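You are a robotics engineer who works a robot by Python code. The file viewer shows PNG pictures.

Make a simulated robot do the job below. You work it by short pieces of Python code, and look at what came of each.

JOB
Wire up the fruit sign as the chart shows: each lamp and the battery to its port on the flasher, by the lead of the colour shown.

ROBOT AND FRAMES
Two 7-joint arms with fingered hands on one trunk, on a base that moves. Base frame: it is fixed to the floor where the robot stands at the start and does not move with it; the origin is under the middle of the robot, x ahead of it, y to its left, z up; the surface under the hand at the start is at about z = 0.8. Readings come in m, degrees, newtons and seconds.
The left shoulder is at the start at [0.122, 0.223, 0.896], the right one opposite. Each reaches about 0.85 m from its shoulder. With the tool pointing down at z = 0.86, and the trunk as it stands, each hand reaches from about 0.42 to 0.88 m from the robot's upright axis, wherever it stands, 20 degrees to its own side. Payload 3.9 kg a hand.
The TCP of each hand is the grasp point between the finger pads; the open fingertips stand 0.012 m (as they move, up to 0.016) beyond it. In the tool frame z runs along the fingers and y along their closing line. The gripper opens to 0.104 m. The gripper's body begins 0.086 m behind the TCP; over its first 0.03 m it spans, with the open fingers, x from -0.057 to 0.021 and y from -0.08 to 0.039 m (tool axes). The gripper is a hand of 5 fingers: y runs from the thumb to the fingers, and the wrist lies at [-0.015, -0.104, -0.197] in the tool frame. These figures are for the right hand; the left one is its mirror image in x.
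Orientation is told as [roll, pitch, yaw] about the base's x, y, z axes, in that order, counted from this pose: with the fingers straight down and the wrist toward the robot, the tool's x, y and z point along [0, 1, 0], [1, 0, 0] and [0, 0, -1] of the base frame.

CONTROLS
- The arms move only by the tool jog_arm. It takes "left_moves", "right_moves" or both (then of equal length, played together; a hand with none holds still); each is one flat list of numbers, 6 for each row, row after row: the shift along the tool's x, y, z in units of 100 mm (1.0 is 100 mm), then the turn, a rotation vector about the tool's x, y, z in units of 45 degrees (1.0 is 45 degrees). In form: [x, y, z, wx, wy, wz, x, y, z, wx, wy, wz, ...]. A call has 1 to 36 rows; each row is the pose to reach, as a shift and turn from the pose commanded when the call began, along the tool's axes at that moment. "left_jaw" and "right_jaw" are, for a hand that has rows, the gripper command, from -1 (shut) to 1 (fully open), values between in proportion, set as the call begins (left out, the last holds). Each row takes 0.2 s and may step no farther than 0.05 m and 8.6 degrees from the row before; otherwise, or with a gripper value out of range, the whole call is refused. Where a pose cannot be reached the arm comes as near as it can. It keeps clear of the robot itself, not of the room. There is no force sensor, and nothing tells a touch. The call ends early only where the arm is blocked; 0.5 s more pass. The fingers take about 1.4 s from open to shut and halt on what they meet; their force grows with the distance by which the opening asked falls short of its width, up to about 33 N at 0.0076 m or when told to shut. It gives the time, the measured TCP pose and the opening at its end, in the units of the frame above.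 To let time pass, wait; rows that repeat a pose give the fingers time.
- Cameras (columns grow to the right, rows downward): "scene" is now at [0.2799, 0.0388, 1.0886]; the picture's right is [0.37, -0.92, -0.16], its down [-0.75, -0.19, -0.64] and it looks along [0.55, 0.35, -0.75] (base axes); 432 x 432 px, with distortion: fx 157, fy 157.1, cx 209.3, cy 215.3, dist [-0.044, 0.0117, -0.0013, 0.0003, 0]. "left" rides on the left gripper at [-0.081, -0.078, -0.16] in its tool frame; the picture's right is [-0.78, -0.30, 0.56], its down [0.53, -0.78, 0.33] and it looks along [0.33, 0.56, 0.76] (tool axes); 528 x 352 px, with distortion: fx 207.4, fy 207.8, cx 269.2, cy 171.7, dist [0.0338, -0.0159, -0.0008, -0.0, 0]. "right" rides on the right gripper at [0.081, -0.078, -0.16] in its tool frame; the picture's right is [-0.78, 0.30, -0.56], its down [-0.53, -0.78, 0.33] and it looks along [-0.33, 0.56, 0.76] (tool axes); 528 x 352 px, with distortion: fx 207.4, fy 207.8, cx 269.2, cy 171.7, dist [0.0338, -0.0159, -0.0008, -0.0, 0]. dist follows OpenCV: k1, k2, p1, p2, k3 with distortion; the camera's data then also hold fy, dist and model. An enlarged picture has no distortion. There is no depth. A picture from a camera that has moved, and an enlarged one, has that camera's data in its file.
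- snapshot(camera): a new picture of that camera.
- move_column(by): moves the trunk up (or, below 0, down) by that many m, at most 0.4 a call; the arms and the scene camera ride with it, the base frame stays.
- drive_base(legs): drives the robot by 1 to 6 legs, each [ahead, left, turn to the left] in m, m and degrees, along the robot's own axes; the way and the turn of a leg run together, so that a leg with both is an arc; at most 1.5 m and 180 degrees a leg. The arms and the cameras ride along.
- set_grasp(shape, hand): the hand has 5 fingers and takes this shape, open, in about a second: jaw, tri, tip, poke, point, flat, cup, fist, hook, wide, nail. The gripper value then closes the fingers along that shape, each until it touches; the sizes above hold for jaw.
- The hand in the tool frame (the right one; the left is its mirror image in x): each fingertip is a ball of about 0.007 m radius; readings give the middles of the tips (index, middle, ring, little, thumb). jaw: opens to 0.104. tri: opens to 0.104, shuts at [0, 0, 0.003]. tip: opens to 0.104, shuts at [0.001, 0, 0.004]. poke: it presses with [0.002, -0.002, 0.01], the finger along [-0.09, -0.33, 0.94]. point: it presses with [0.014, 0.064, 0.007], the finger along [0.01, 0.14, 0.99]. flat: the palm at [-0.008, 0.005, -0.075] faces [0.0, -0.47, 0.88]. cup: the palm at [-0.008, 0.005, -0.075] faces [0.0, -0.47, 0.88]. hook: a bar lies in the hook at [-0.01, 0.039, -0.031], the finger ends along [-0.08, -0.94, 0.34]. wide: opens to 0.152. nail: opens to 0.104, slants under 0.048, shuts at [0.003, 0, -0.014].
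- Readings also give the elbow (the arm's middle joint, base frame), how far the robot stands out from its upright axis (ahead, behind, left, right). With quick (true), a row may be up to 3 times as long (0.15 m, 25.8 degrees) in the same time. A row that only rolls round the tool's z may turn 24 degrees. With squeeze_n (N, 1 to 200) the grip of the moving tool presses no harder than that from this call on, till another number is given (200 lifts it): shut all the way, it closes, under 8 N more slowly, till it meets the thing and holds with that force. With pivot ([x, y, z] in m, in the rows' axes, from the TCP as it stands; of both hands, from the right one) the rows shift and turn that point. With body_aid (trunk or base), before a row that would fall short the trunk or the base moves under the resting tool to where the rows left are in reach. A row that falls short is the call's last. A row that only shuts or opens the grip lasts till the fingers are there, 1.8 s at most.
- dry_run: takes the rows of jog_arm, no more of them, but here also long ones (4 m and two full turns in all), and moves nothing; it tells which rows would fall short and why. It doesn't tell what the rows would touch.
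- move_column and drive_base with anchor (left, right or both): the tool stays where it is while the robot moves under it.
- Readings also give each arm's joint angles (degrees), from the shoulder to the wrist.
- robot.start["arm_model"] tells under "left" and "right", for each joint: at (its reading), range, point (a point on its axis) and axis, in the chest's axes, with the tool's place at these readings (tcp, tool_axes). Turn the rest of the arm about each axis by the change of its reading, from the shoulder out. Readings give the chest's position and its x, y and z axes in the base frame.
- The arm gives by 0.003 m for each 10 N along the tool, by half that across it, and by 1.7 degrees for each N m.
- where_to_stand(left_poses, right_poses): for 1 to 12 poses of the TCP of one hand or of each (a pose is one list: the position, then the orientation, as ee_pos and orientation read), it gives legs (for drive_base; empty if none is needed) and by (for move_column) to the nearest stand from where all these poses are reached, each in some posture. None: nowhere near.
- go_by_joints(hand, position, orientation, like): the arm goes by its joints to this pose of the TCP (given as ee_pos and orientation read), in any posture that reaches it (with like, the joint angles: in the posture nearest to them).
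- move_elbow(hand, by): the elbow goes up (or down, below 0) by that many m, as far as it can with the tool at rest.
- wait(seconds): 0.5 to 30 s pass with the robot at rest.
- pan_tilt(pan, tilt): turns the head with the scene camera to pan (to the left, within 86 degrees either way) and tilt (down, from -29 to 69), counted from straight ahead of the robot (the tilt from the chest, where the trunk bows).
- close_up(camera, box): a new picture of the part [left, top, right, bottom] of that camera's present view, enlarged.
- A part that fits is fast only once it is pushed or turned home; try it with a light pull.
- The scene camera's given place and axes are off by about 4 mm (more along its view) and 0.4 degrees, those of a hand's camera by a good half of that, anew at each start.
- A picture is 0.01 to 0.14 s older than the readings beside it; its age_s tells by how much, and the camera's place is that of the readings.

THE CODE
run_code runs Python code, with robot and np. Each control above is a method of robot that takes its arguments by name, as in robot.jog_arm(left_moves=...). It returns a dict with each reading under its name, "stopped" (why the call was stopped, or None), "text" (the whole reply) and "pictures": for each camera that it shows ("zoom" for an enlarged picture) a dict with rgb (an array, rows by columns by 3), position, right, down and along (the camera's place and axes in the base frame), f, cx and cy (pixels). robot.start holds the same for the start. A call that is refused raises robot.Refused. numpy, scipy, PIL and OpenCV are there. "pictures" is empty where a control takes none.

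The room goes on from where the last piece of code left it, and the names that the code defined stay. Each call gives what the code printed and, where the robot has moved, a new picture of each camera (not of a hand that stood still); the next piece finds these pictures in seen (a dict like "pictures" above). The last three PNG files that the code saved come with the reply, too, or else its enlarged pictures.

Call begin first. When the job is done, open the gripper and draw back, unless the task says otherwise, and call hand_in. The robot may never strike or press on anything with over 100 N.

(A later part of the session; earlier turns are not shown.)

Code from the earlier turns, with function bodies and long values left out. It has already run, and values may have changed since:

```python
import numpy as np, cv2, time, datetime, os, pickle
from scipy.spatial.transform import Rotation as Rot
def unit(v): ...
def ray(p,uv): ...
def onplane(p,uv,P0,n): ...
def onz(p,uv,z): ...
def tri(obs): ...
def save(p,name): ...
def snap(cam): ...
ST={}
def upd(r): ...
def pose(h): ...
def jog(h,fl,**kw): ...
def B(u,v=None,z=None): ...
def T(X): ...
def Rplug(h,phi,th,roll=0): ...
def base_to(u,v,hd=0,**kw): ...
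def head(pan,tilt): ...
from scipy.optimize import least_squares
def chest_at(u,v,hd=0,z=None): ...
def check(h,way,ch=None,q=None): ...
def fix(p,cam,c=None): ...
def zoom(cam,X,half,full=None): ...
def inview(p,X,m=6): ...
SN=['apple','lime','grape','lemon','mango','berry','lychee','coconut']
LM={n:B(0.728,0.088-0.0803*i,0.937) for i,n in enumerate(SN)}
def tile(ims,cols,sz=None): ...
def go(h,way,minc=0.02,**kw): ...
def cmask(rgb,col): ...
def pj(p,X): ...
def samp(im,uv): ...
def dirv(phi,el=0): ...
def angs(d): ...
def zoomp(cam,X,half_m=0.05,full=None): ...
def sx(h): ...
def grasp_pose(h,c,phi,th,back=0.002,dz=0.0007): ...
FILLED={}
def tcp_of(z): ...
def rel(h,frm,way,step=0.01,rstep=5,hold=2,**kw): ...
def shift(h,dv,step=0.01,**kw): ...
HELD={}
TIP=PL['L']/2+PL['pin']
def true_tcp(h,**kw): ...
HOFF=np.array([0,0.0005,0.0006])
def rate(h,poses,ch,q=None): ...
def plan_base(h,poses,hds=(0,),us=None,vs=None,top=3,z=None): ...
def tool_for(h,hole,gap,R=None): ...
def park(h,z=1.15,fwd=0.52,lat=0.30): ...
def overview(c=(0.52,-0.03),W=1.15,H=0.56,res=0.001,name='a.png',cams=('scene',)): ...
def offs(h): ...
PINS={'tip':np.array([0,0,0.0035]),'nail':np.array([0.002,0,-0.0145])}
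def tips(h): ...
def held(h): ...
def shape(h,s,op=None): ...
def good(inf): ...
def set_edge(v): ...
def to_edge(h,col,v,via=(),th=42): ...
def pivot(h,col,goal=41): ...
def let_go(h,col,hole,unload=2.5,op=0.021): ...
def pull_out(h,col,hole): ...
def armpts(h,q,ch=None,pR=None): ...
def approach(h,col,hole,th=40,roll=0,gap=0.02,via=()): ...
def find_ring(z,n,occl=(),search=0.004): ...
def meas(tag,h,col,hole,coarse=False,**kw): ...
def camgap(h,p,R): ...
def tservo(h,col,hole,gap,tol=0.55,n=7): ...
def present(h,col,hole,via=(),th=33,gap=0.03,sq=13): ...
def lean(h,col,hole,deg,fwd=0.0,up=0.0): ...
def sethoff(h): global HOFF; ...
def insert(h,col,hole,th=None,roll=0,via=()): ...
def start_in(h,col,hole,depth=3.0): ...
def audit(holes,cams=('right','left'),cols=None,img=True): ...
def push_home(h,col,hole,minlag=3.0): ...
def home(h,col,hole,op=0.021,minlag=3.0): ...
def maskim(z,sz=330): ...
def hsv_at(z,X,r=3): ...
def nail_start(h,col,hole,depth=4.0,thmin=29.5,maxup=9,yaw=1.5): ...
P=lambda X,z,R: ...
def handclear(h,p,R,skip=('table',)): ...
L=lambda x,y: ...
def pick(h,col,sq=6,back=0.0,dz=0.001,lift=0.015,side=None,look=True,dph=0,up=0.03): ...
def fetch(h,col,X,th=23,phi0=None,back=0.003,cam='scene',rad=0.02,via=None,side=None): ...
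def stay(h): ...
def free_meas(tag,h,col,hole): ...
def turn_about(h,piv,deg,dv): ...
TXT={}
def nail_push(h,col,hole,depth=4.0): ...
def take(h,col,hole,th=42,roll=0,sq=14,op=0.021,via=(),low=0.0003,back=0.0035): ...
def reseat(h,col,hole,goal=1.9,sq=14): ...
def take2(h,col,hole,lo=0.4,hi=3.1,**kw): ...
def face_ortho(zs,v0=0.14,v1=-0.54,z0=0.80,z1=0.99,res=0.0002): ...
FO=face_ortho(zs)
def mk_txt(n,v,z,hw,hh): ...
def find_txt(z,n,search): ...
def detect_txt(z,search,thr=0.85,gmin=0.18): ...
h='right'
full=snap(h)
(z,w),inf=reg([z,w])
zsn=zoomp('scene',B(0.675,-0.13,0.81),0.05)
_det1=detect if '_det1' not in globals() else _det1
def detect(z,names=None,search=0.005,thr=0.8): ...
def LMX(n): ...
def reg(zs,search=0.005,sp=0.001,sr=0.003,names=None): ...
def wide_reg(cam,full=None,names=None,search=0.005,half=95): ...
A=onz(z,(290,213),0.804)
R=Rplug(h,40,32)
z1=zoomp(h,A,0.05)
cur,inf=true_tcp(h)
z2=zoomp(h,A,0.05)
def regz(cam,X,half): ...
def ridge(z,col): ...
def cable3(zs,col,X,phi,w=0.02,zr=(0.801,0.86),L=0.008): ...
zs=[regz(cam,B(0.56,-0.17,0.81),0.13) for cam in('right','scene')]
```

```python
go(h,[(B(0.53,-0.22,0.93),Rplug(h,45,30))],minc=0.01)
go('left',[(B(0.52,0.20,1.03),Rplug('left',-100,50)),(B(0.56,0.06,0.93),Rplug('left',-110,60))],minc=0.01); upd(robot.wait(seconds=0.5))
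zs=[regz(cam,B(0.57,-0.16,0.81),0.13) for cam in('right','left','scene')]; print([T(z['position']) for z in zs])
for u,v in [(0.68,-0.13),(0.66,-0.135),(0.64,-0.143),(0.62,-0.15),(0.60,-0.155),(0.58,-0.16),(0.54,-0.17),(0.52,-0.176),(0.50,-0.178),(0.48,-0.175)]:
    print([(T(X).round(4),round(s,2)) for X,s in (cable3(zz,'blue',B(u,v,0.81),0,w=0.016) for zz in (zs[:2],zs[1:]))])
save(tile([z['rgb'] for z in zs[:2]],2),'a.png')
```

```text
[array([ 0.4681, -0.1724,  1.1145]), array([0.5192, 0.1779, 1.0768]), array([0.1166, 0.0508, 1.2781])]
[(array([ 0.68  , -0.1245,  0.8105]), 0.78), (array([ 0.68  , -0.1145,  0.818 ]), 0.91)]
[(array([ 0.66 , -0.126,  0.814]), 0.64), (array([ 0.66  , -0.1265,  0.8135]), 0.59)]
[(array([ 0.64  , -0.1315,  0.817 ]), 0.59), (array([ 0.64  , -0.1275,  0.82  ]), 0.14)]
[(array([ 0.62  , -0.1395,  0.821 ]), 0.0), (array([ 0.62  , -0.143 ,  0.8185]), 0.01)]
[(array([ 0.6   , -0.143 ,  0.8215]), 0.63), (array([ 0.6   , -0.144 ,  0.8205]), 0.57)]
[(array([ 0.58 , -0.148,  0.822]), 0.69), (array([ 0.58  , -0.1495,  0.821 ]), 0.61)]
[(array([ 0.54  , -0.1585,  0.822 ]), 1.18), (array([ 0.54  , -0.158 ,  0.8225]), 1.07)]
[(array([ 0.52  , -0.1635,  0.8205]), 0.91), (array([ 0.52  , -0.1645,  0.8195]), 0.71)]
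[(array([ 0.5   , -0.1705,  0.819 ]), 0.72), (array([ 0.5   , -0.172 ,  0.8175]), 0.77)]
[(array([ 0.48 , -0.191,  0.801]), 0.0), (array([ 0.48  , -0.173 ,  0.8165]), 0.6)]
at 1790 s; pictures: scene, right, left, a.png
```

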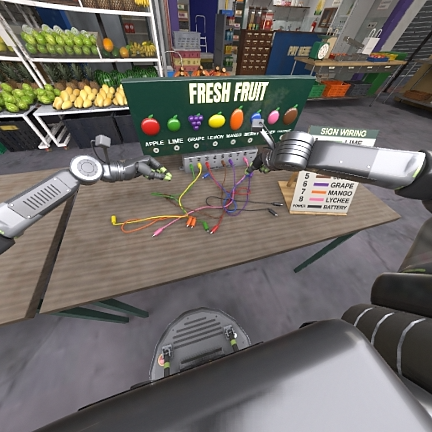

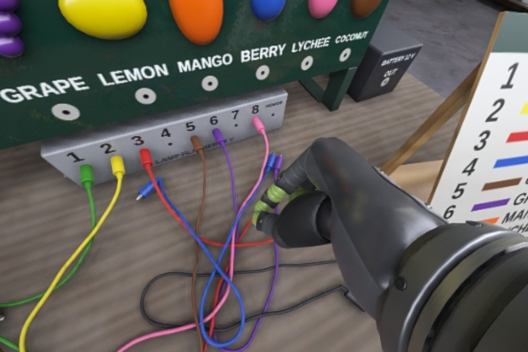

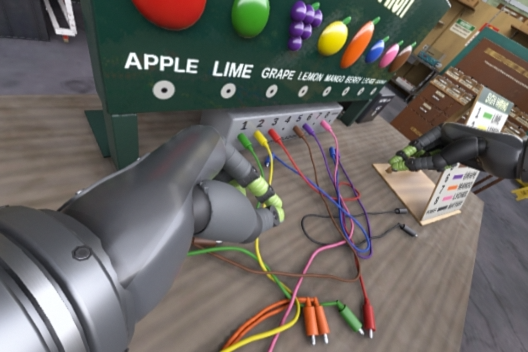

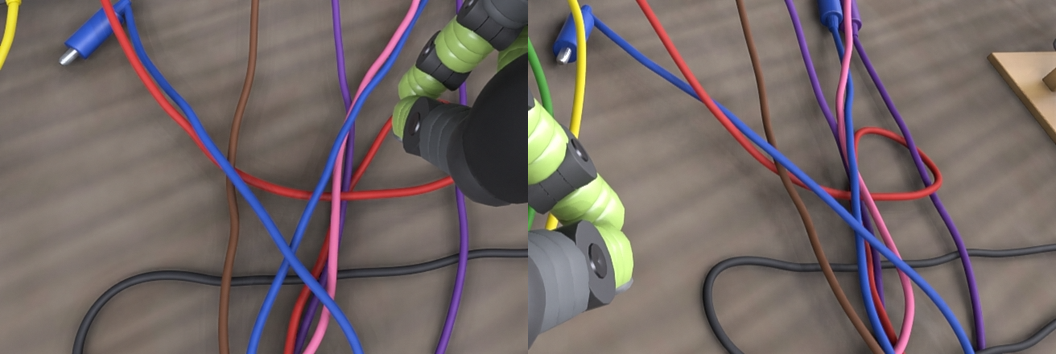

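```python
X,s=cable3(zs[:2],'blue',B(0.565,-0.153,0.82),0,w=0.008); Xb,sb=cable3(zs[:2],'brown',B(0.565,-0.14,0.81),0,w=0.015,zr=(0.801,0.83)); print(T(X),s,T(Xb),sb)
R=Rplug(h,12,30); G=X-[0,0,0.0012]-R@PINS['tip']; jog(h,[0]*6*5,jaw=0.012/0.052-1)
go(h,[(G+B(-0.01,0,0.05),R),(G+B(-0.004,0,0.022),R)],minc=0.005); upd(robot.wait(seconds=0.5))
zs=[regz(cam,X,0.05) for cam in('right','left')]; X2,s=cable3(zs,'blue',X,12,w=0.006,zr=(0.812,0.832)); print(T(X2),s)
if s>0.5: X=X2
G=X-[0,0,0.0012]-R@PINS['tip']; cur=tcp_of(zs[0]); rel(h,cur,[(G+[0,0,0.008],R),(G,R)],step=0.004)
zs=[regz(cam,X,0.04) for cam in('right','left')]; cur=tcp_of(zs[0]); print('err',T(cur[0]-G)*1000); ims=[z['rgb'] for z in zs]
jog(h,[0]*6*7,jaw=-1,squeeze_n=10); print(ST[h+'_opening'],tips(h)); shift(h,[0,0,0.025],0.006)
ims+=[zoomp(cam,X+[0,0,0.02],0.06)['rgb'] for cam in('right','left')]; save(tile(ims,2),'a.png'); print(ST[h+'_opening'],tips(h))
```

```text
[ 0.565  -0.1525  0.822 ] 0.696591211627844 [ 0.565  -0.1455  0.8165] 0.642011708733602
[ 0.5655 -0.1549  0.819 ] 0.020789326407203167
err [-0.2814 -1.4     0.7559]
0.0 [ 4.1  2.6  4.5  0.4 -8.   4.6]
0.0 [ 4.1  2.6  4.5  0.4 -8.   4.6]
at 1801 s; pictures: scene, right, a.png
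```

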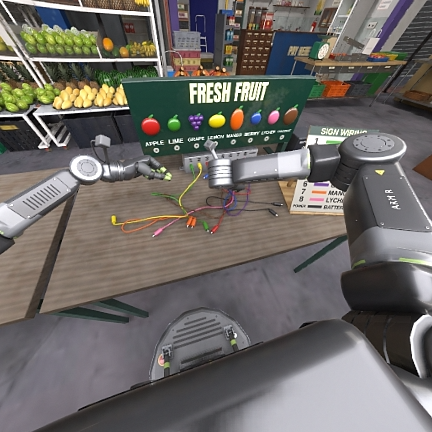

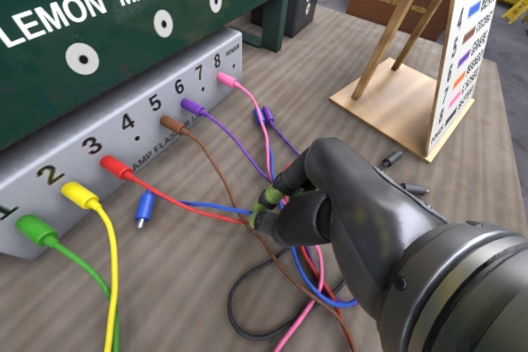

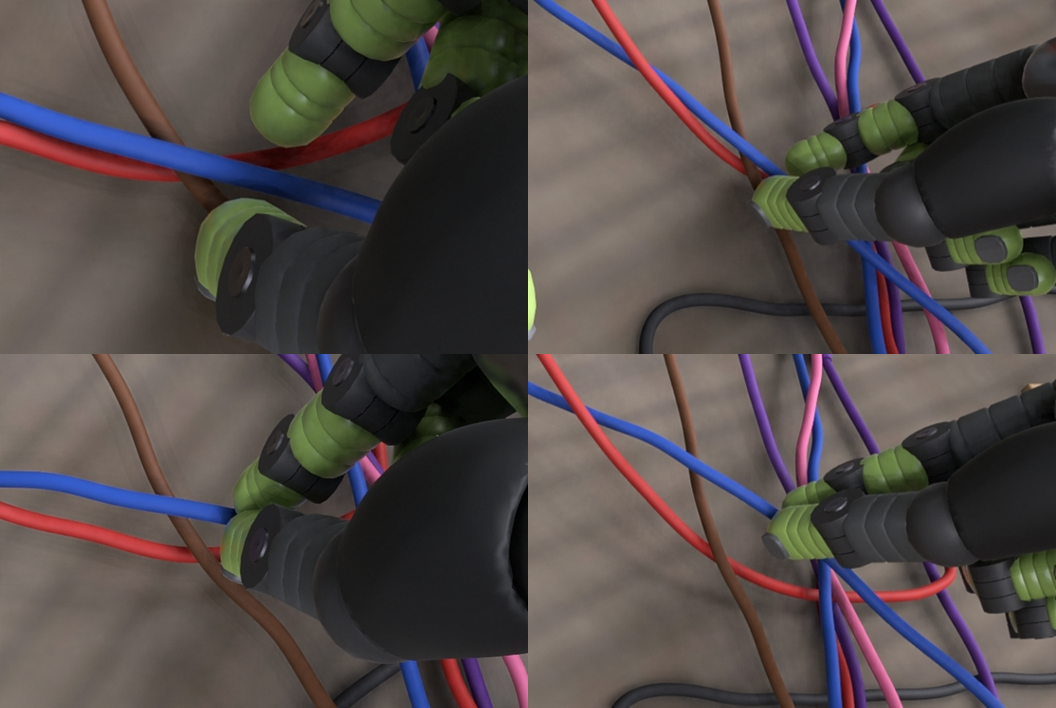

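```python
p,R=pose(h)
go(h,[(B(0.55,-0.185,0.88),R),(B(0.58,-0.18,0.96),R),(B(0.60,-0.16,1.04),Rplug(h,10,30))],step=0.015,minc=0.01); upd(robot.wait(seconds=1.0))
ims=[zoomp(cam,B(0.62,-0.16,0.92),0.2)['rgb'] for cam in('left','scene')]; save(tile(ims,2),'a.png'); print(tips(h))
```

```text
[ 4.1  2.6  4.5  0.4 -8.   4.6]
at 1805 s; pictures: scene, right, a.png
```

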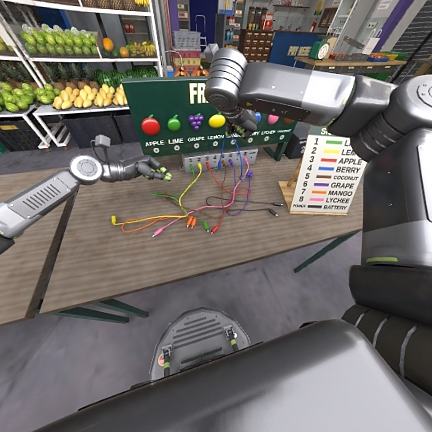

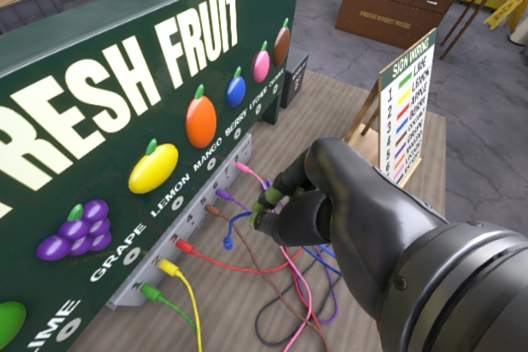

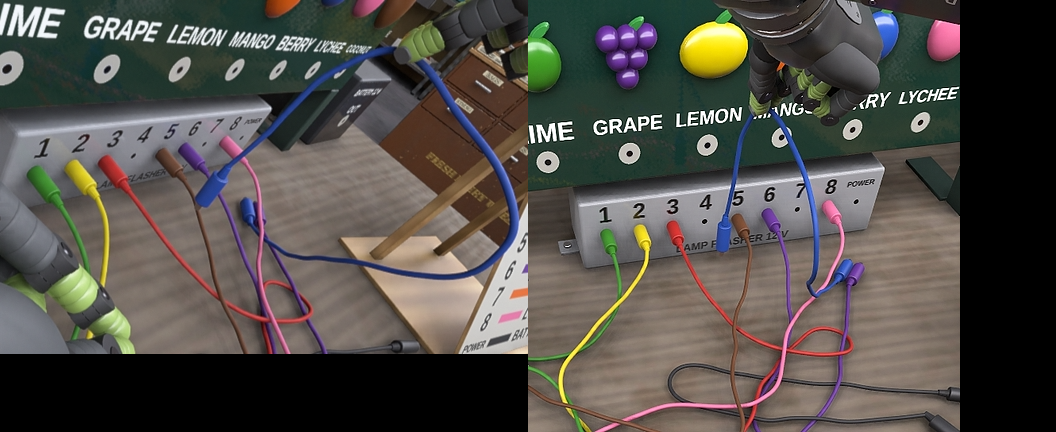

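```python
go('left',[(B(0.50,0.25,1.05),Rplug('left',-90,50))]); park('left',z=1.2,lat=0.42)
R=Rplug(h,10,45)
way=[(B(0.56,-0.22,1.15),Rplug(h,10,38)),(B(0.58,-0.27,1.30),R),(B(0.58,-0.27,1.36),R)]; print(check(h,way+[(B(0.58,0.15,1.36),R)]))
go(h,way,step=0.02,minc=0.01); upd(robot.wait(seconds=1.5)); head(-15,25); print(tips(h))
save(zoom('scene',[B(0.6,-0.27,0.8),B(0.6,-0.27,1.36)],36),'a.png')
```

```text
((0.133, 'cam', 'mango'), np.float64(0.0881), 0, array([ 146.,  -23., -100.,    5., -106.,  103.,  -65.]))
[ 4.3  2.2  4.   0.4 -8.   4.6]
at 1818 s; pictures: scene, right, left, a.png
```

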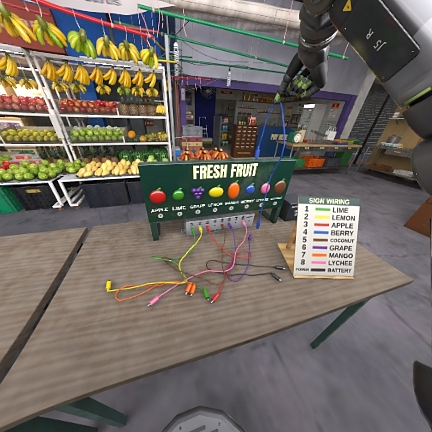

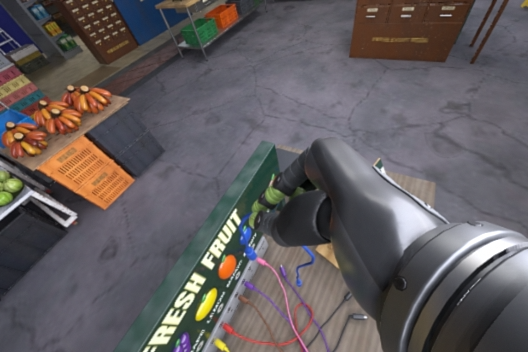

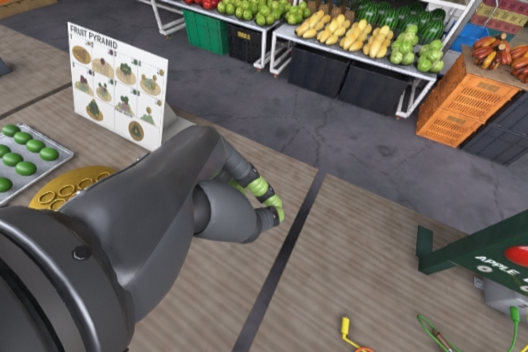

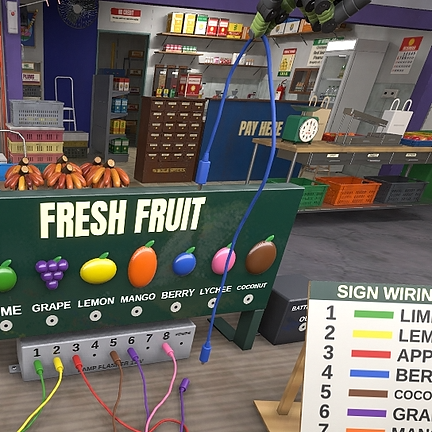

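```python
zsc=zoom('scene',[B(0.6,-0.27,0.8),B(0.6,-0.27,1.36)],36); zr=fix(snap('right'),'right')
XB,e=tri([(zsc,(205,355)),(zr,(300,283))]); XA,e2=tri([(zsc,(203,172)),(zr,(250,253))]); p,R=pose(h); print(T(XB),e,T(XA),e2,T(p))
oB=T(XB-p); oA=T(XA-p)
for vb in (0.3,0.35,0.4):
    ch=chest_at(-0.02,vb,0); print(vb,rate(h,[(B(0.59,0.22,1.33),Rplug(h,10,45)),(B(0.57,0.1,1.15),Rplug(h,10,38)),(B(0.54,-0.07,0.98),Rplug(h,0,30)),(B(0.46,-0.07,0.835),Rplug(h,0,30))],ch))
```

```text
[ 0.5723 -0.2922  0.9371] [0.5271 0.5271] [ 0.6287 -0.2589  1.2054] [0.8289 0.8289] [ 0.5807 -0.2737  1.3577]
0.3 (np.float64(12.427599028801595), (0.153, 'fore', 'table'), [array([ 146.,    0., -102.,   47., -103.,  103.,  -53.]), array([ 140.,   30., -108.,   93., -105.,   99.,  -34.]), array([ 125.,   54., -113.,  107., -120.,   98.,  -32.]), array([ 104.,   63., -114.,  124., -138.,   97.,  -15.])])
0.35 (np.float64(13.18551977063666), (0.153, 'fore', 'table'), [array([ 147.,    9., -102.,   55., -104.,  102.,  -53.]), array([ 139.,   37., -107.,   95., -109.,   99.,  -39.]), array([ 122.,   61., -109.,  105., -124.,   96.,  -40.]), array([ 100.,   72., -108.,  122., -142.,   92.,  -24.])])
0.4 (np.float64(14.00141436719366), (0.153, 'fore', 'table'), [array([ 147.,   16., -101.,   60., -106.,  101.,  -55.]), array([ 138.,   44., -105.,   96., -112.,   98.,  -45.]), array([ 119.,   67., -105.,  101., -127.,   92.,  -48.]), array([  96.,   79., -103.,  118., -143.,   86.,  -32.])])
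at 1820 s; pictures: 3681_zoom.png
```

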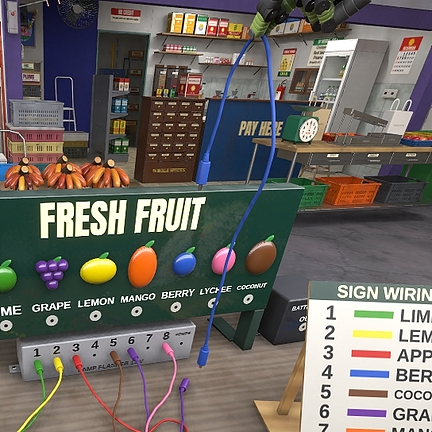

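```python
base_to(-0.02,0.33,0); head(-20,35)
go(h,[(B(0.61,0.235,1.30),Rplug(h,10,45))],step=0.015,minc=0.01); upd(robot.wait(seconds=3))
go(h,[(B(0.61,0.235,1.245),Rplug(h,10,45)),(B(0.61,0.18,1.20),Rplug(h,10,42)),(B(0.60,0.06,1.09),Rplug(h,5,36)),(B(0.595,-0.085,1.0),Rplug(h,0,30))],step=0.012,minc=0.01); upd(robot.wait(seconds=2))
go(h,[(B(0.595,-0.085,0.977),Rplug(h,0,30)),(B(0.55,-0.082,0.925),Rplug(h,0,30)),(B(0.475,-0.075,0.845),Rplug(h,0,30))],step=0.01,minc=0.01); upd(robot.wait(seconds=0.5))
ims=[zoomp(h,B(0.6,-0.07,0.81),0.1)['rgb']]; save(ims[0],'a.png')
```

```text
at 1848 s; pictures: scene, right, left, a.png
```

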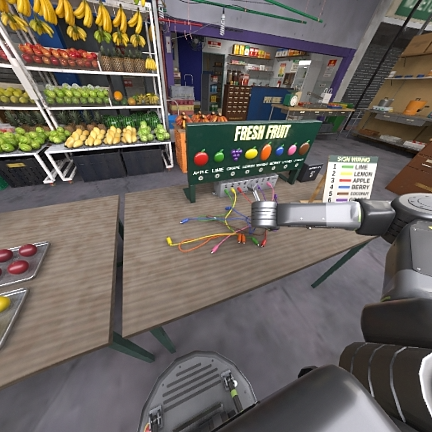

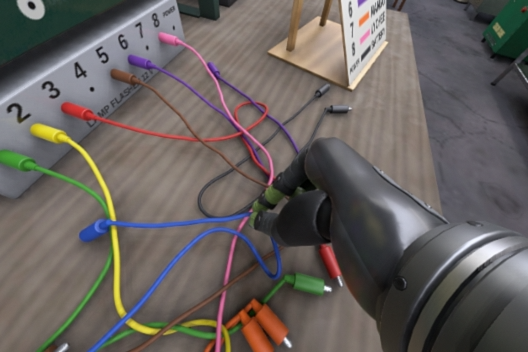

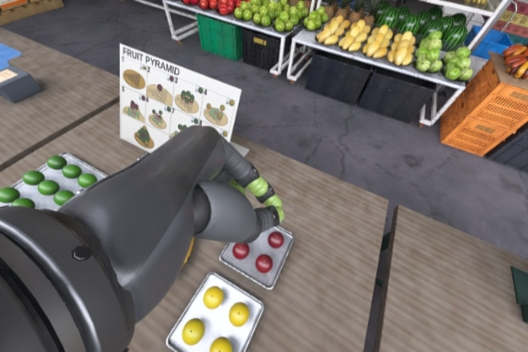

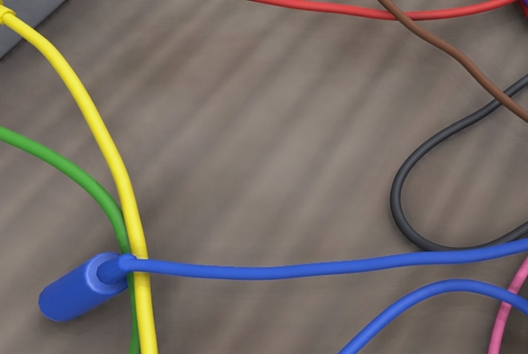

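```python
go(h,[(B(0.55,-0.05,0.95),Rplug(h,0,30)),(B(0.56,-0.07,1.01),Rplug(h,0,30)),(B(0.56,-0.12,1.0),Rplug(h,0,30))],step=0.012,minc=0.01); upd(robot.wait(seconds=3))
head(-30,40)
zr=zoomp(h,B(0.6,-0.08,0.85),0.12); zsc=zoomp('scene',B(0.6,-0.08,0.87),0.15); save(tile([zr['rgb'],zsc['rgb']],2),'a.png')
```

```text
at 1858 s; pictures: scene, right, a.png
```

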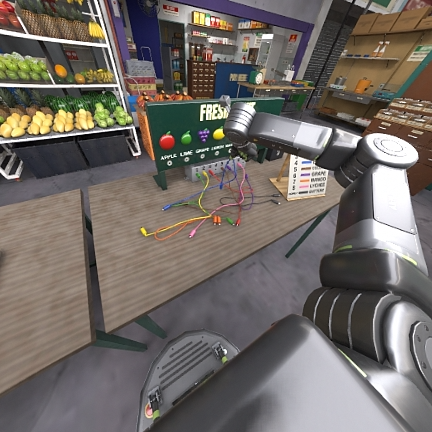

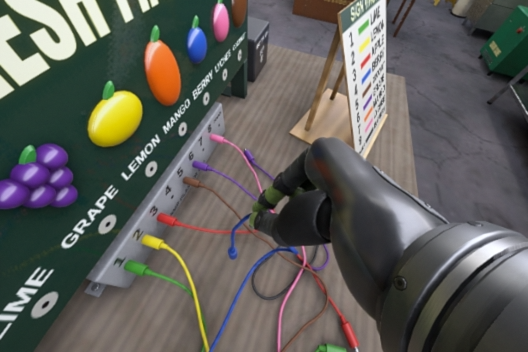

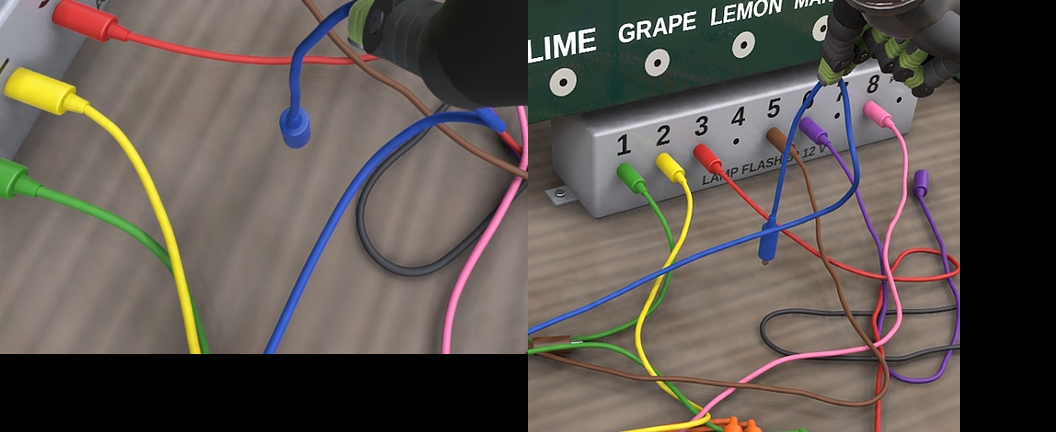

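```python
XA,e=tri([(zr,(294,129)),(zsc,(769-528,240))]); p,R=pose(h); print(T(XA),e,T(p))
o=T(XA-p); tgt=np.array([0.635,-0.085]); td=np.array([tgt[0]-o[0],tgt[1]-o[1],0.823-o[2]]); print(td)
go(h,[(B(*(td+[0,0,0.012])),R)],step=0.005,minc=0.01); upd(robot.wait(seconds=1.5))
go(h,[(B(*(td+[0,0,-0.002])),R),(B(*(td+[-0.045,-0.006,-0.035])),R),(B(*(td+[-0.09,-0.012,-0.08])),R),(B(0.47,td[1]-0.015,0.85),R)],step=0.008,minc=0.01); upd(robot.wait(seconds=0.5))
save(zoomp(h,B(0.6,-0.07,0.81),0.1),'a.png')
```

```text
[ 0.5959 -0.1061  0.8421] [0.3881 0.3881] [ 0.5617 -0.1183  1.0009]
[ 0.6008 -0.0972  0.9818]
at 1868 s; pictures: scene, right, a.png
```

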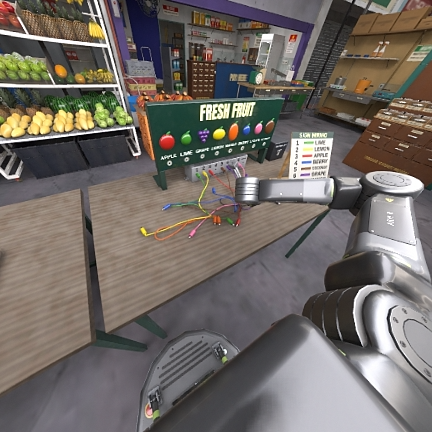

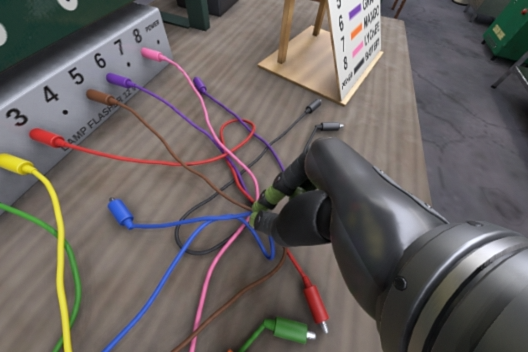

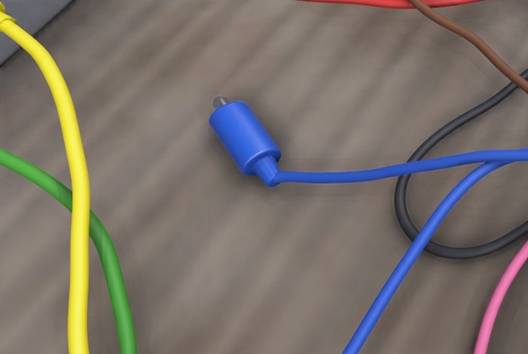

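```python
shift(h,B(0,0,-0.012),0.006); jog(h,[0]*6*6,jaw=0.028/0.052-1); shift(h,[0,0,0.05],0.01); park('right')
base_to(-0.02,0.18,0); head(-15,45)
overview(c=(0.54,-0.04),W=0.86,H=0.44,res=0.0008);
```

```text
at 1879 s; pictures: scene, right, left, a.png
```

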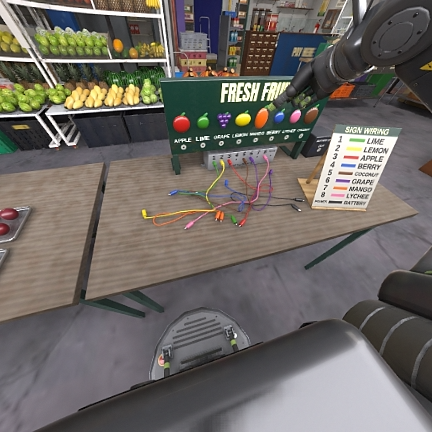

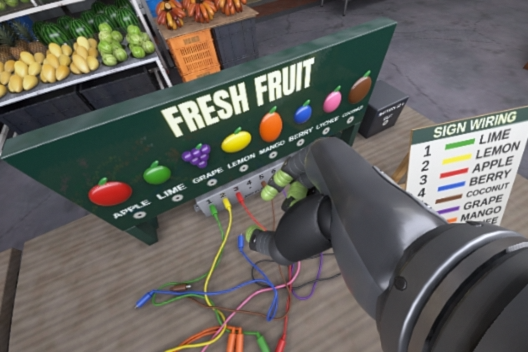

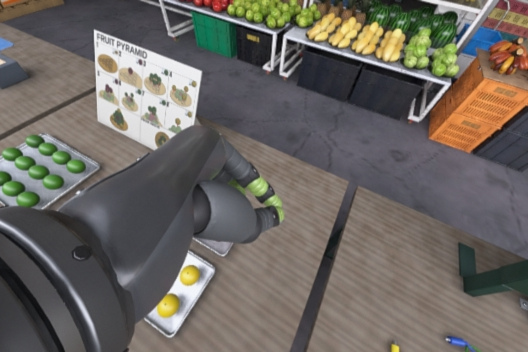

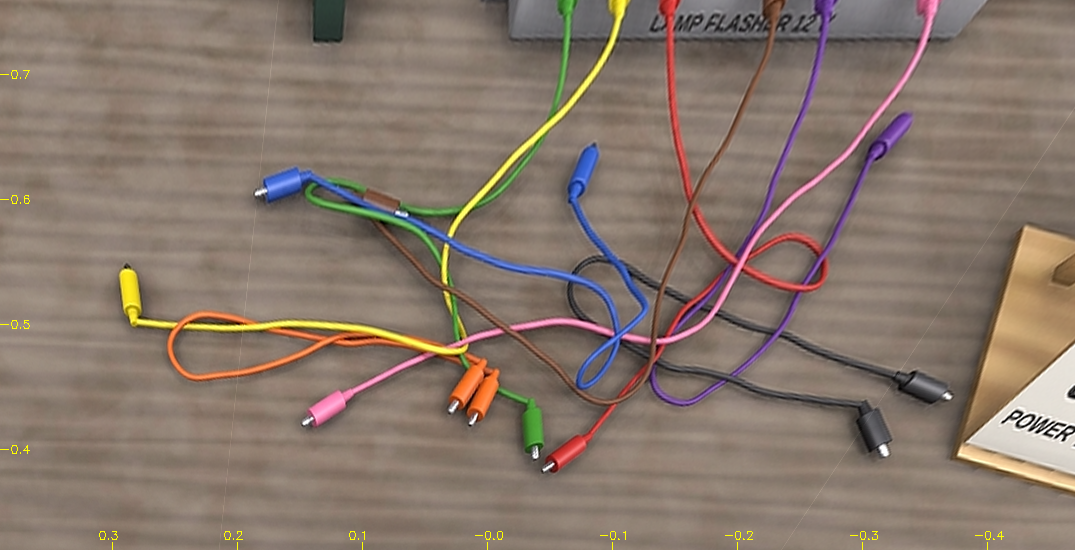

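```python
def start_auto(h,col,hole):
    ct,dt=HELD[h]; ra=offs(h)[2]; s=sx(h)[0]
    for thmin,yaw in [(27.5,1.0),(28.5,1.5),(29.5,1.5),(29.5,3),(31,3),(32.5,4),(34,5)]:
        th=max(thmin,ra+2); yw=angs(Rplug(h,0,th)@dt)[0]; R=Rplug(h,float(np.clip(-yw+s*yaw,-8,8)),th); cg=camgap(h,LM[hole]+B(HOFF)-dirv(0)*0.007-R@(ct+dt*TIP),R)
        if cg>0.0345: break
    return nail_start(h,col,hole,thmin=thmin,maxup=13.5,yaw=yaw)
h='right'
assert fetch(h,'blue',B(0.625,-0.078,0.807))
present(h,'blue','lemon',via=[(B(0.61,-0.09,0.90),Rplug(h,-15,25))])
r=start_auto(h,'blue','lemon'); print(r)
```

```text
locate scene blue [ 0.6204 -0.0754] -22.7 {'n': [38], 'med': 0.173, 'sc': [0.54], 'blob': 1, 'reg': 0}
locate right blue [ 0.6192 -0.0746] -22.9 {'n': [49], 'med': 0.178, 'sc': [0.8], 'blob': 1, 'reg': 11}
locate right blue [ 0.6199 -0.074 ] -22.3 {'n': [45], 'med': 0.096, 'sc': [0.74], 'blob': 1, 'reg': 6}
picked 0.0068 [  5.3   9.9 -13.5   2.9 -13.8 -15.3]
held True [  2.2   9.  -12.6   2.9 -13.8 -15.3]
first tip [-32.9  -1.1  -0.5] ang 2.4 9.6 hold (-1.3, 0.9, 23.7) n [34, 16] med 0.06 reg [18, 26] op 5.9
second tip [-32.9  -1.   -0.3] ang 2.4 9.8 hold (-1.3, 0.9, 23.5) n [34, 16] med 0.06 reg [18, 26] op 5.9
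lean 29.5 camera gap at start 0.0349
near tip [-7.3  0.2  1.1] ang 1.6 5.9 hold (-1.1, 0.9, 23.5) n [30, 12] med 0.09 reg [7, 21] op 5.9
servo tip [-1.8  0.2 -0.3] ang 1.9 6.7 hold (-1.0, 1.0, 22.6) n [29, 12] med 0.07 reg [6, 22] op 5.9
push 1.7 tip [-0.1  0.6  0.8] ang 2.4 7.7 hold (-0.7, 0.8, 21.6) n [28, 11] med 0.11 reg [3, 22] op 5.9
push 1.7 tip [0.7 0.3 0.6] ang 1.9 7.8 hold (-1.4, 0.6, 21.6) n [29, 11] med 0.09 reg [3, 22] op 5.9
push 1.7 tip [1.7 0.3 0.8] ang 2.7 9.9 hold (-1.1, 0.2, 19.5) n [29, 11] med 0.11 reg [2, 22] op 5.9
push 1.7 tip [2.1 0.4 0.8] ang 3.6 7.8 hold (0.3, -0.2, 21.6) n [27, 11] med 0.08 reg [3, 22] op 6.0
push 1.7 tip [2.3 1.2 1.6] ang 4.9 8.4 hold (-0.6, -0.7, 20.7) n [21, 11] med 0.09 reg [1, 22] op 6.0
push 1.7 tip [3.  1.7 2.1] ang 4.8 8.0 hold (-1.2, -1.2, 21.3) n [23, 9] med 0.08 reg [1, 22] op 6.0
push 1.7 tip [4.5 2.1 3. ] ang 5.6 9.0 hold (-1.2, -1.4, 20.3) n [23, 10] med 0.10 reg [1, 22] op 6.0
camera gap 0.0205
True
at 1913 s; pictures: scene, right, left, a.png
```

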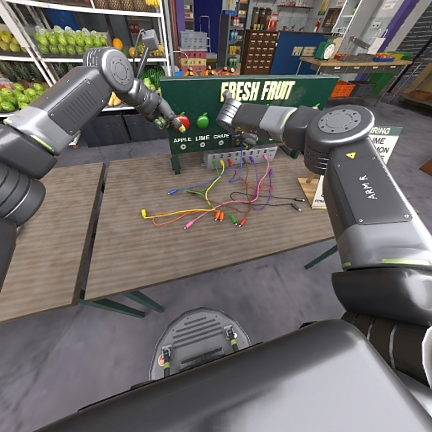

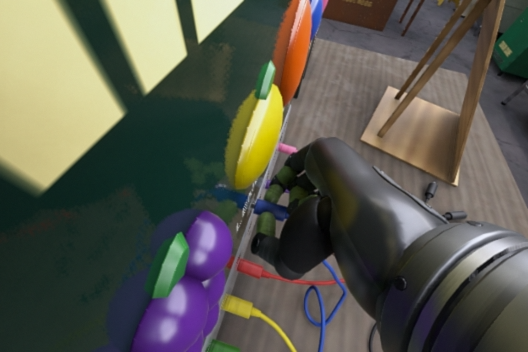

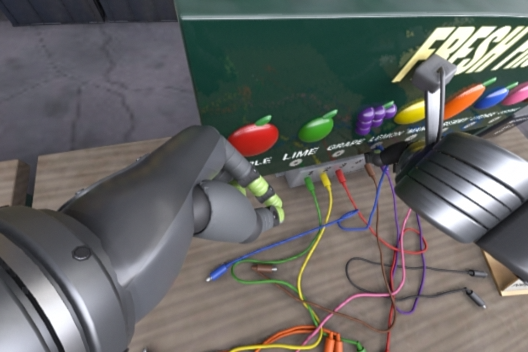

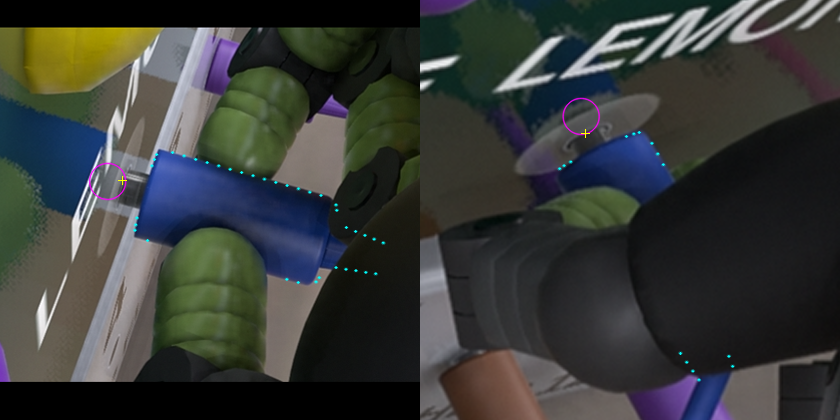

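```python
e=let_go(h,'blue','lemon',unload=2.0,op=0.024); print(e); assert e[0]>2.5
print(take2(h,'blue','lemon'))
```

```text
seat lemon blue tip [4.9 0.1 0.2] ang 1.5 3.3 {'n': [50, 15], 'med': 0.086, 'sc': [0.8, 0.22]}
[4.9172 0.1054 0.1863]
seat lemon blue tip [ 5.1 -0.1 -0.1] ang 1.7 4.0 {'n': [46, 49], 'med': 0.139, 'sc': [0.74, 0.76]}
regrasp err [ 1.2864 -0.9757  0.9497] 9
regrasp err [-0.4862  0.2712  0.1502]
held tip [5.1 0.3 0.3] ang 2.0 3.7 hold (1.4, 3.9, 38.5) n [31, 15] med 0.09 reg [13, 26] op 9.0
(1.4, 3.9, 38.5)
at 1933 s; pictures: scene, right, left, a.png
```

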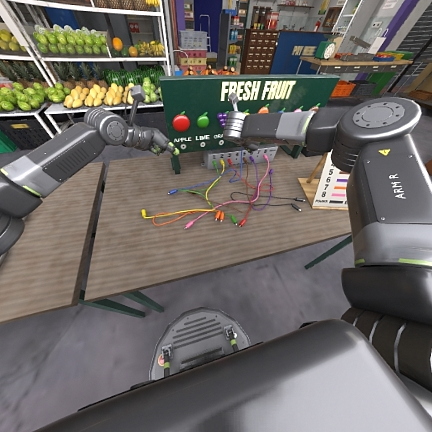

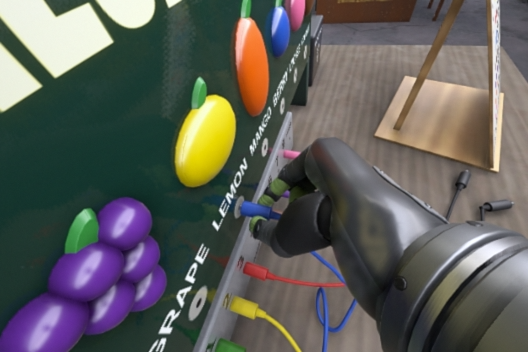

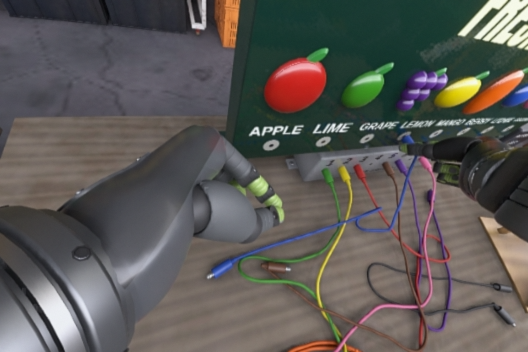

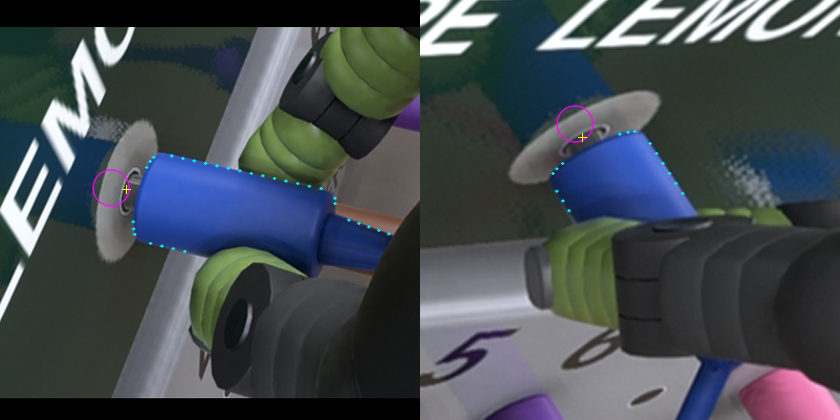

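```python
def transfer(h,col,src,dst,th=40,roll=0,up=0.06):
    pull_out(h,col,src); tp=tool_for(h,dst,0.012,Rplug(h,0,th,roll)); p,R=pose(h)
    go(h,[(p+B(-0.022,0,0),R),(tp[0]+B(-0.025,0,up),tp[1])],step=0.015,rstep=4,minc=0.005); assert held(h)
    return insert(h,col,dst,th=th,roll=roll)
print(transfer(h,'blue','lemon','p4'))
```

```text
out tip [-16.6   0.1   1.7] ang 1.1 2.4 hold (2.0, 4.0, 39.8) n [32, 16] med 0.08 reg [19, 20] op 8.8
first tip [-11.9   1.6  -1.3] ang 4.0 1.2 hold (1.7, 3.9, 38.9) n [31, 15] med 0.09 reg [16, 25] op 8.8
second tip [-11.8   1.6  -1.2] ang 4.1 1.4 hold (1.6, 3.9, 38.7) n [31, 15] med 0.08 reg [16, 25] op 8.8
servo tip [-7.5 -0.1  0.2] ang 0.6 1.8 hold (1.4, 4.0, 37.0) n [31, 13] med 0.07 reg [15, 24] op 8.8
servo tip [-0.9 -0.2  0.2] ang 1.0 2.4 hold (1.3, 4.1, 36.3) n [31, 13] med 0.09 reg [12, 22] op 8.8
push 1.8 tip [0.  0.5 0.7] ang 1.3 1.0 hold (1.7, 3.8, 37.7) n [32, 14] med 0.09 reg [11, 21] op 8.8
push 1.8 tip [1.3 0.3 0.5] ang 1.4 0.9 hold (1.6, 3.6, 37.8) n [32, 14] med 0.10 reg [12, 22] op 8.8
push 1.8 tip [2.2 0.3 0.5] ang 1.6 1.8 hold (1.5, 3.2, 36.8) n [31, 13] med 0.08 reg [11, 21] op 8.8
push 1.8 tip [3.1 0.5 0.9] ang 1.6 1.4 hold (1.4, 3.1, 37.3) n [31, 13] med 0.08 reg [12, 20] op 8.8
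push 2.0 tip [4.  0.6 1. ] ang 1.2 1.8 hold (1.5, 2.5, 36.8) n [30, 13] med 0.07 reg [11, 20] op 8.8
push 2.0 tip [4.5 0.4 0.9] ang 0.8 0.9 hold (1.3, 2.5, 37.6) n [30, 13] med 0.07 reg [11, 20] op 8.8
push 2.0 tip [8.4 0.4 0.5] ang 0.4 -0.4 hold (1.5, 2.6, 39.0) n [29, 12] med 0.09 reg [10, 19] op 8.8
push 1.5 tip [8.8 0.3 0.5] ang 1.0 0.8 hold (1.5, 2.4, 37.7) n [28, 12] med 0.08 reg [11, 19] op 8.8
push 1.5 tip [8.9 0.4 0.6] ang 1.4 1.8 hold (1.6, 2.1, 36.6) n [26, 13] med 0.07 reg [12, 19] op 9.0
lag 3.2
seat p4 blue tip [8.9 0.2 0.3] ang 0.8 0.9 {'n': [48, 38], 'med': 0.105, 'sc': [0.76, 0.6]}
SEATED p4 blue
True
at 1955 s; pictures: scene, right, left, a.png
```

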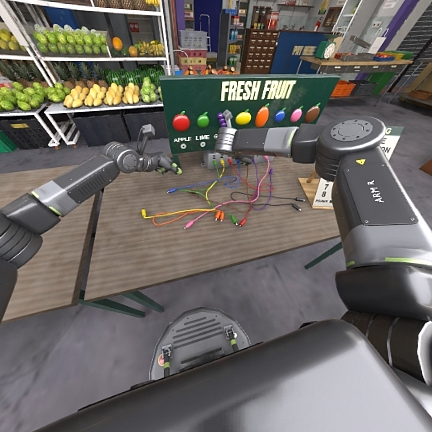

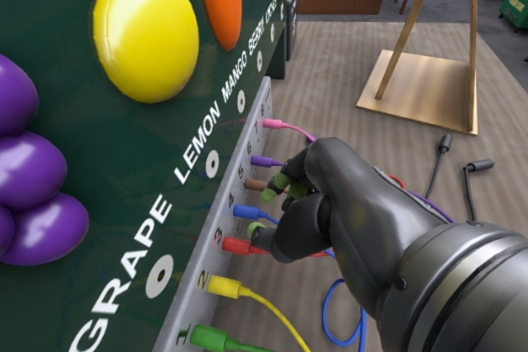

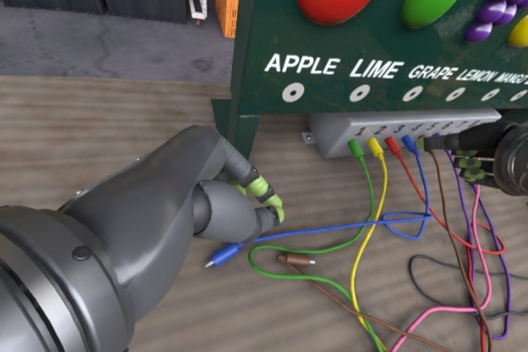

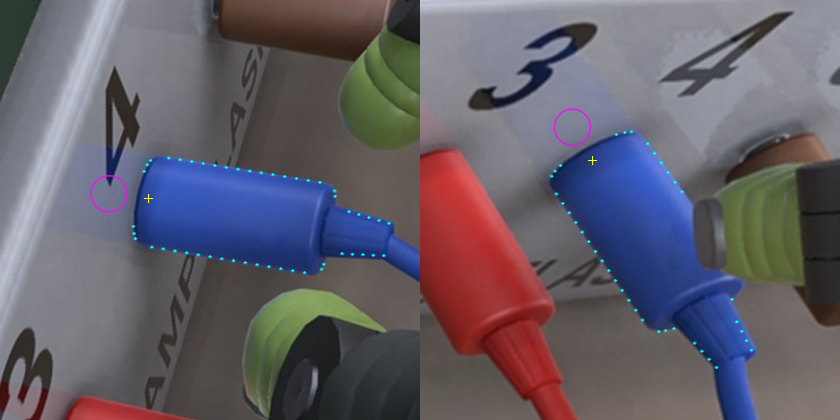

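```python
shift(h,B(-0.005,0,0.01),0.01)
take2(h,'brown','p5',lo=0.0,hi=3.6); print(home(h,'brown','p5',minlag=3.5))
shift(h,B(-0.02,0.03,0.03),0.015); upd(robot.wait(seconds=0.5))
audit(['p1','p2','p3','p4','p5','p6']);
```

```text
seat p5 brown tip [ 6.8 -0.3 -0. ] ang 0.4 3.0 {'n': [46, 49], 'med': 0.069, 'sc': [0.69, 0.78]}
regrasp err [ 0.262   1.2174 -0.8023] 12
regrasp err [ 0.2745  0.6673 -0.6069]
held tip [6.6 0.1 0.1] ang 2.2 -0.4 hold (2.6, 3.0, 42.3) n [31, 15] med 0.06 reg [12, 25] op 10.5
push 2.0 tip [6.7 0.2 0.4] ang 2.2 1.4 hold (2.1, 2.4, 40.5) n [30, 14] med 0.05 reg [12, 25] op 9.0
push 2.0 tip [ 6.7  0.1 -0.1] ang 2.8 -0.9 hold (2.5, 1.4, 43.0) n [30, 14] med 0.07 reg [14, 25] op 8.8
push 2.0 tip [7.5 0.4 0.6] ang 3.3 2.0 hold (2.3, 1.6, 40.0) n [30, 13] med 0.06 reg [14, 24] op 8.8
push 2.0 tip [8.9 0.3 0.6] ang 2.1 2.3 hold (2.4, 1.6, 39.7) n [29, 13] med 0.05 reg [14, 24] op 8.8
push 1.5 tip [9.  0.3 0.5] ang 1.9 1.9 hold (2.3, 1.1, 40.0) n [29, 13] med 0.05 reg [14, 24] op 8.8
lag 7.2
seat p5 brown tip [ 9.  -0.1 -0.1] ang 0.2 0.0 {'n': [46, 37], 'med': 0.056, 'sc': [0.71, 0.58]}
SEATED p5 brown
True
audit p1 green depth 8.95 v 0.0 z 0.3 ang 0.1 0.6 {'n': [50, 46], 'med': 0.068}
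audit p2 yellow depth 8.84 v -0.1 z 0.3 ang -0.6 0.0 {'n': [48, 47], 'med': 0.11}
audit p3 red depth 8.63 v 0.0 z 0.4 ang -1.5 1.0 {'n': [47, 48], 'med': 0.072}
audit p4 blue depth 8.99 v 0.1 z 0.2 ang -0.3 -0.2 {'n': [36, 48], 'med': 0.09}
audit p5 brown depth 9.09 v 0.1 z 0.2 ang -0.2 -0.4 {'n': [40, 48], 'med': 0.06}
audit p6 purple depth 8.94 v 0.6 z 0.8 ang 1.4 3.0 {'n': [45, 32], 'med': 0.074}
at 1977 s; pictures: scene, right, left, a.png
```

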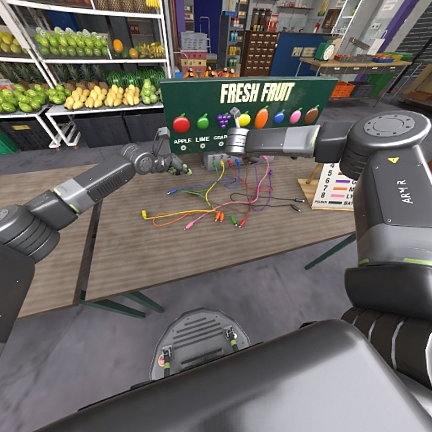

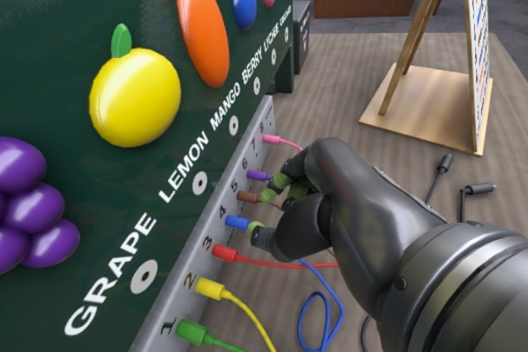

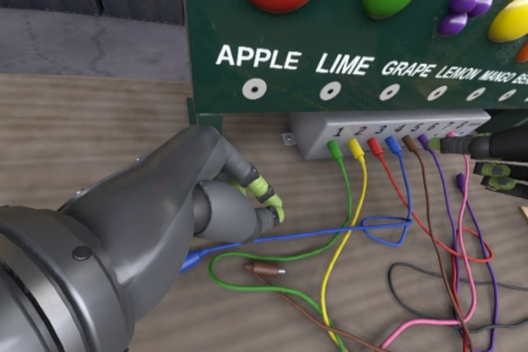

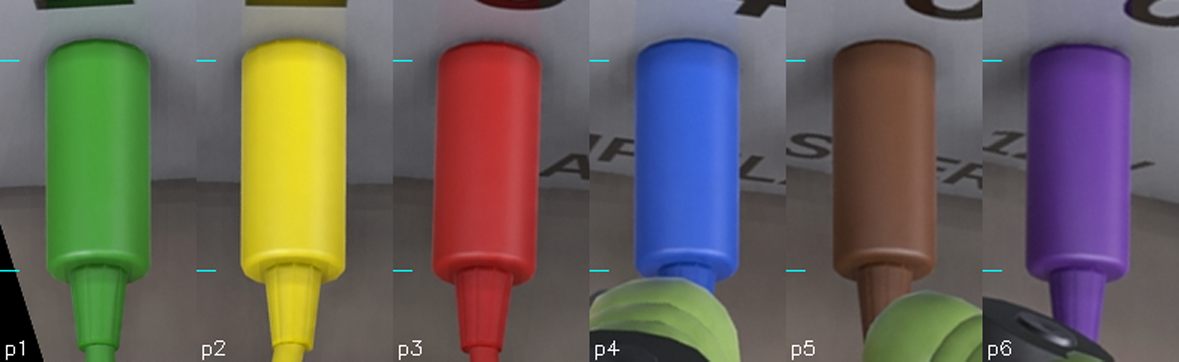

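```python
park('right'); park('left',z=1.2,lat=0.36)
R=Rplug('right',60,25); ps=[P(B(0.44,0.003,0),0.817,R),P(B(0.37,0.05,0),0.817,R)]
PIN=PINS['nail']; b=plan_base('right',ps+[grasp_pose('right',B(0.37,0.05,0.807),150,23)],us=[-0.12,-0.18,-0.24],vs=[0.0,0.1,0.2,0.3],hds=(0,20),top=5)
base_to(*b); head(-10,50)
overview(c=(0.46,0.04),W=0.36,H=0.24,res=0.00036);
```

```text
Traceback (most recent call last):
  File "code198", line 4, in <module>
    base_to(*b); head(-10,50)
    ~~~~~~~^^^^
TypeError: base_to() argument after * must be an iterable, not NoneType
at 1985 s; pictures: scene, right, left
```

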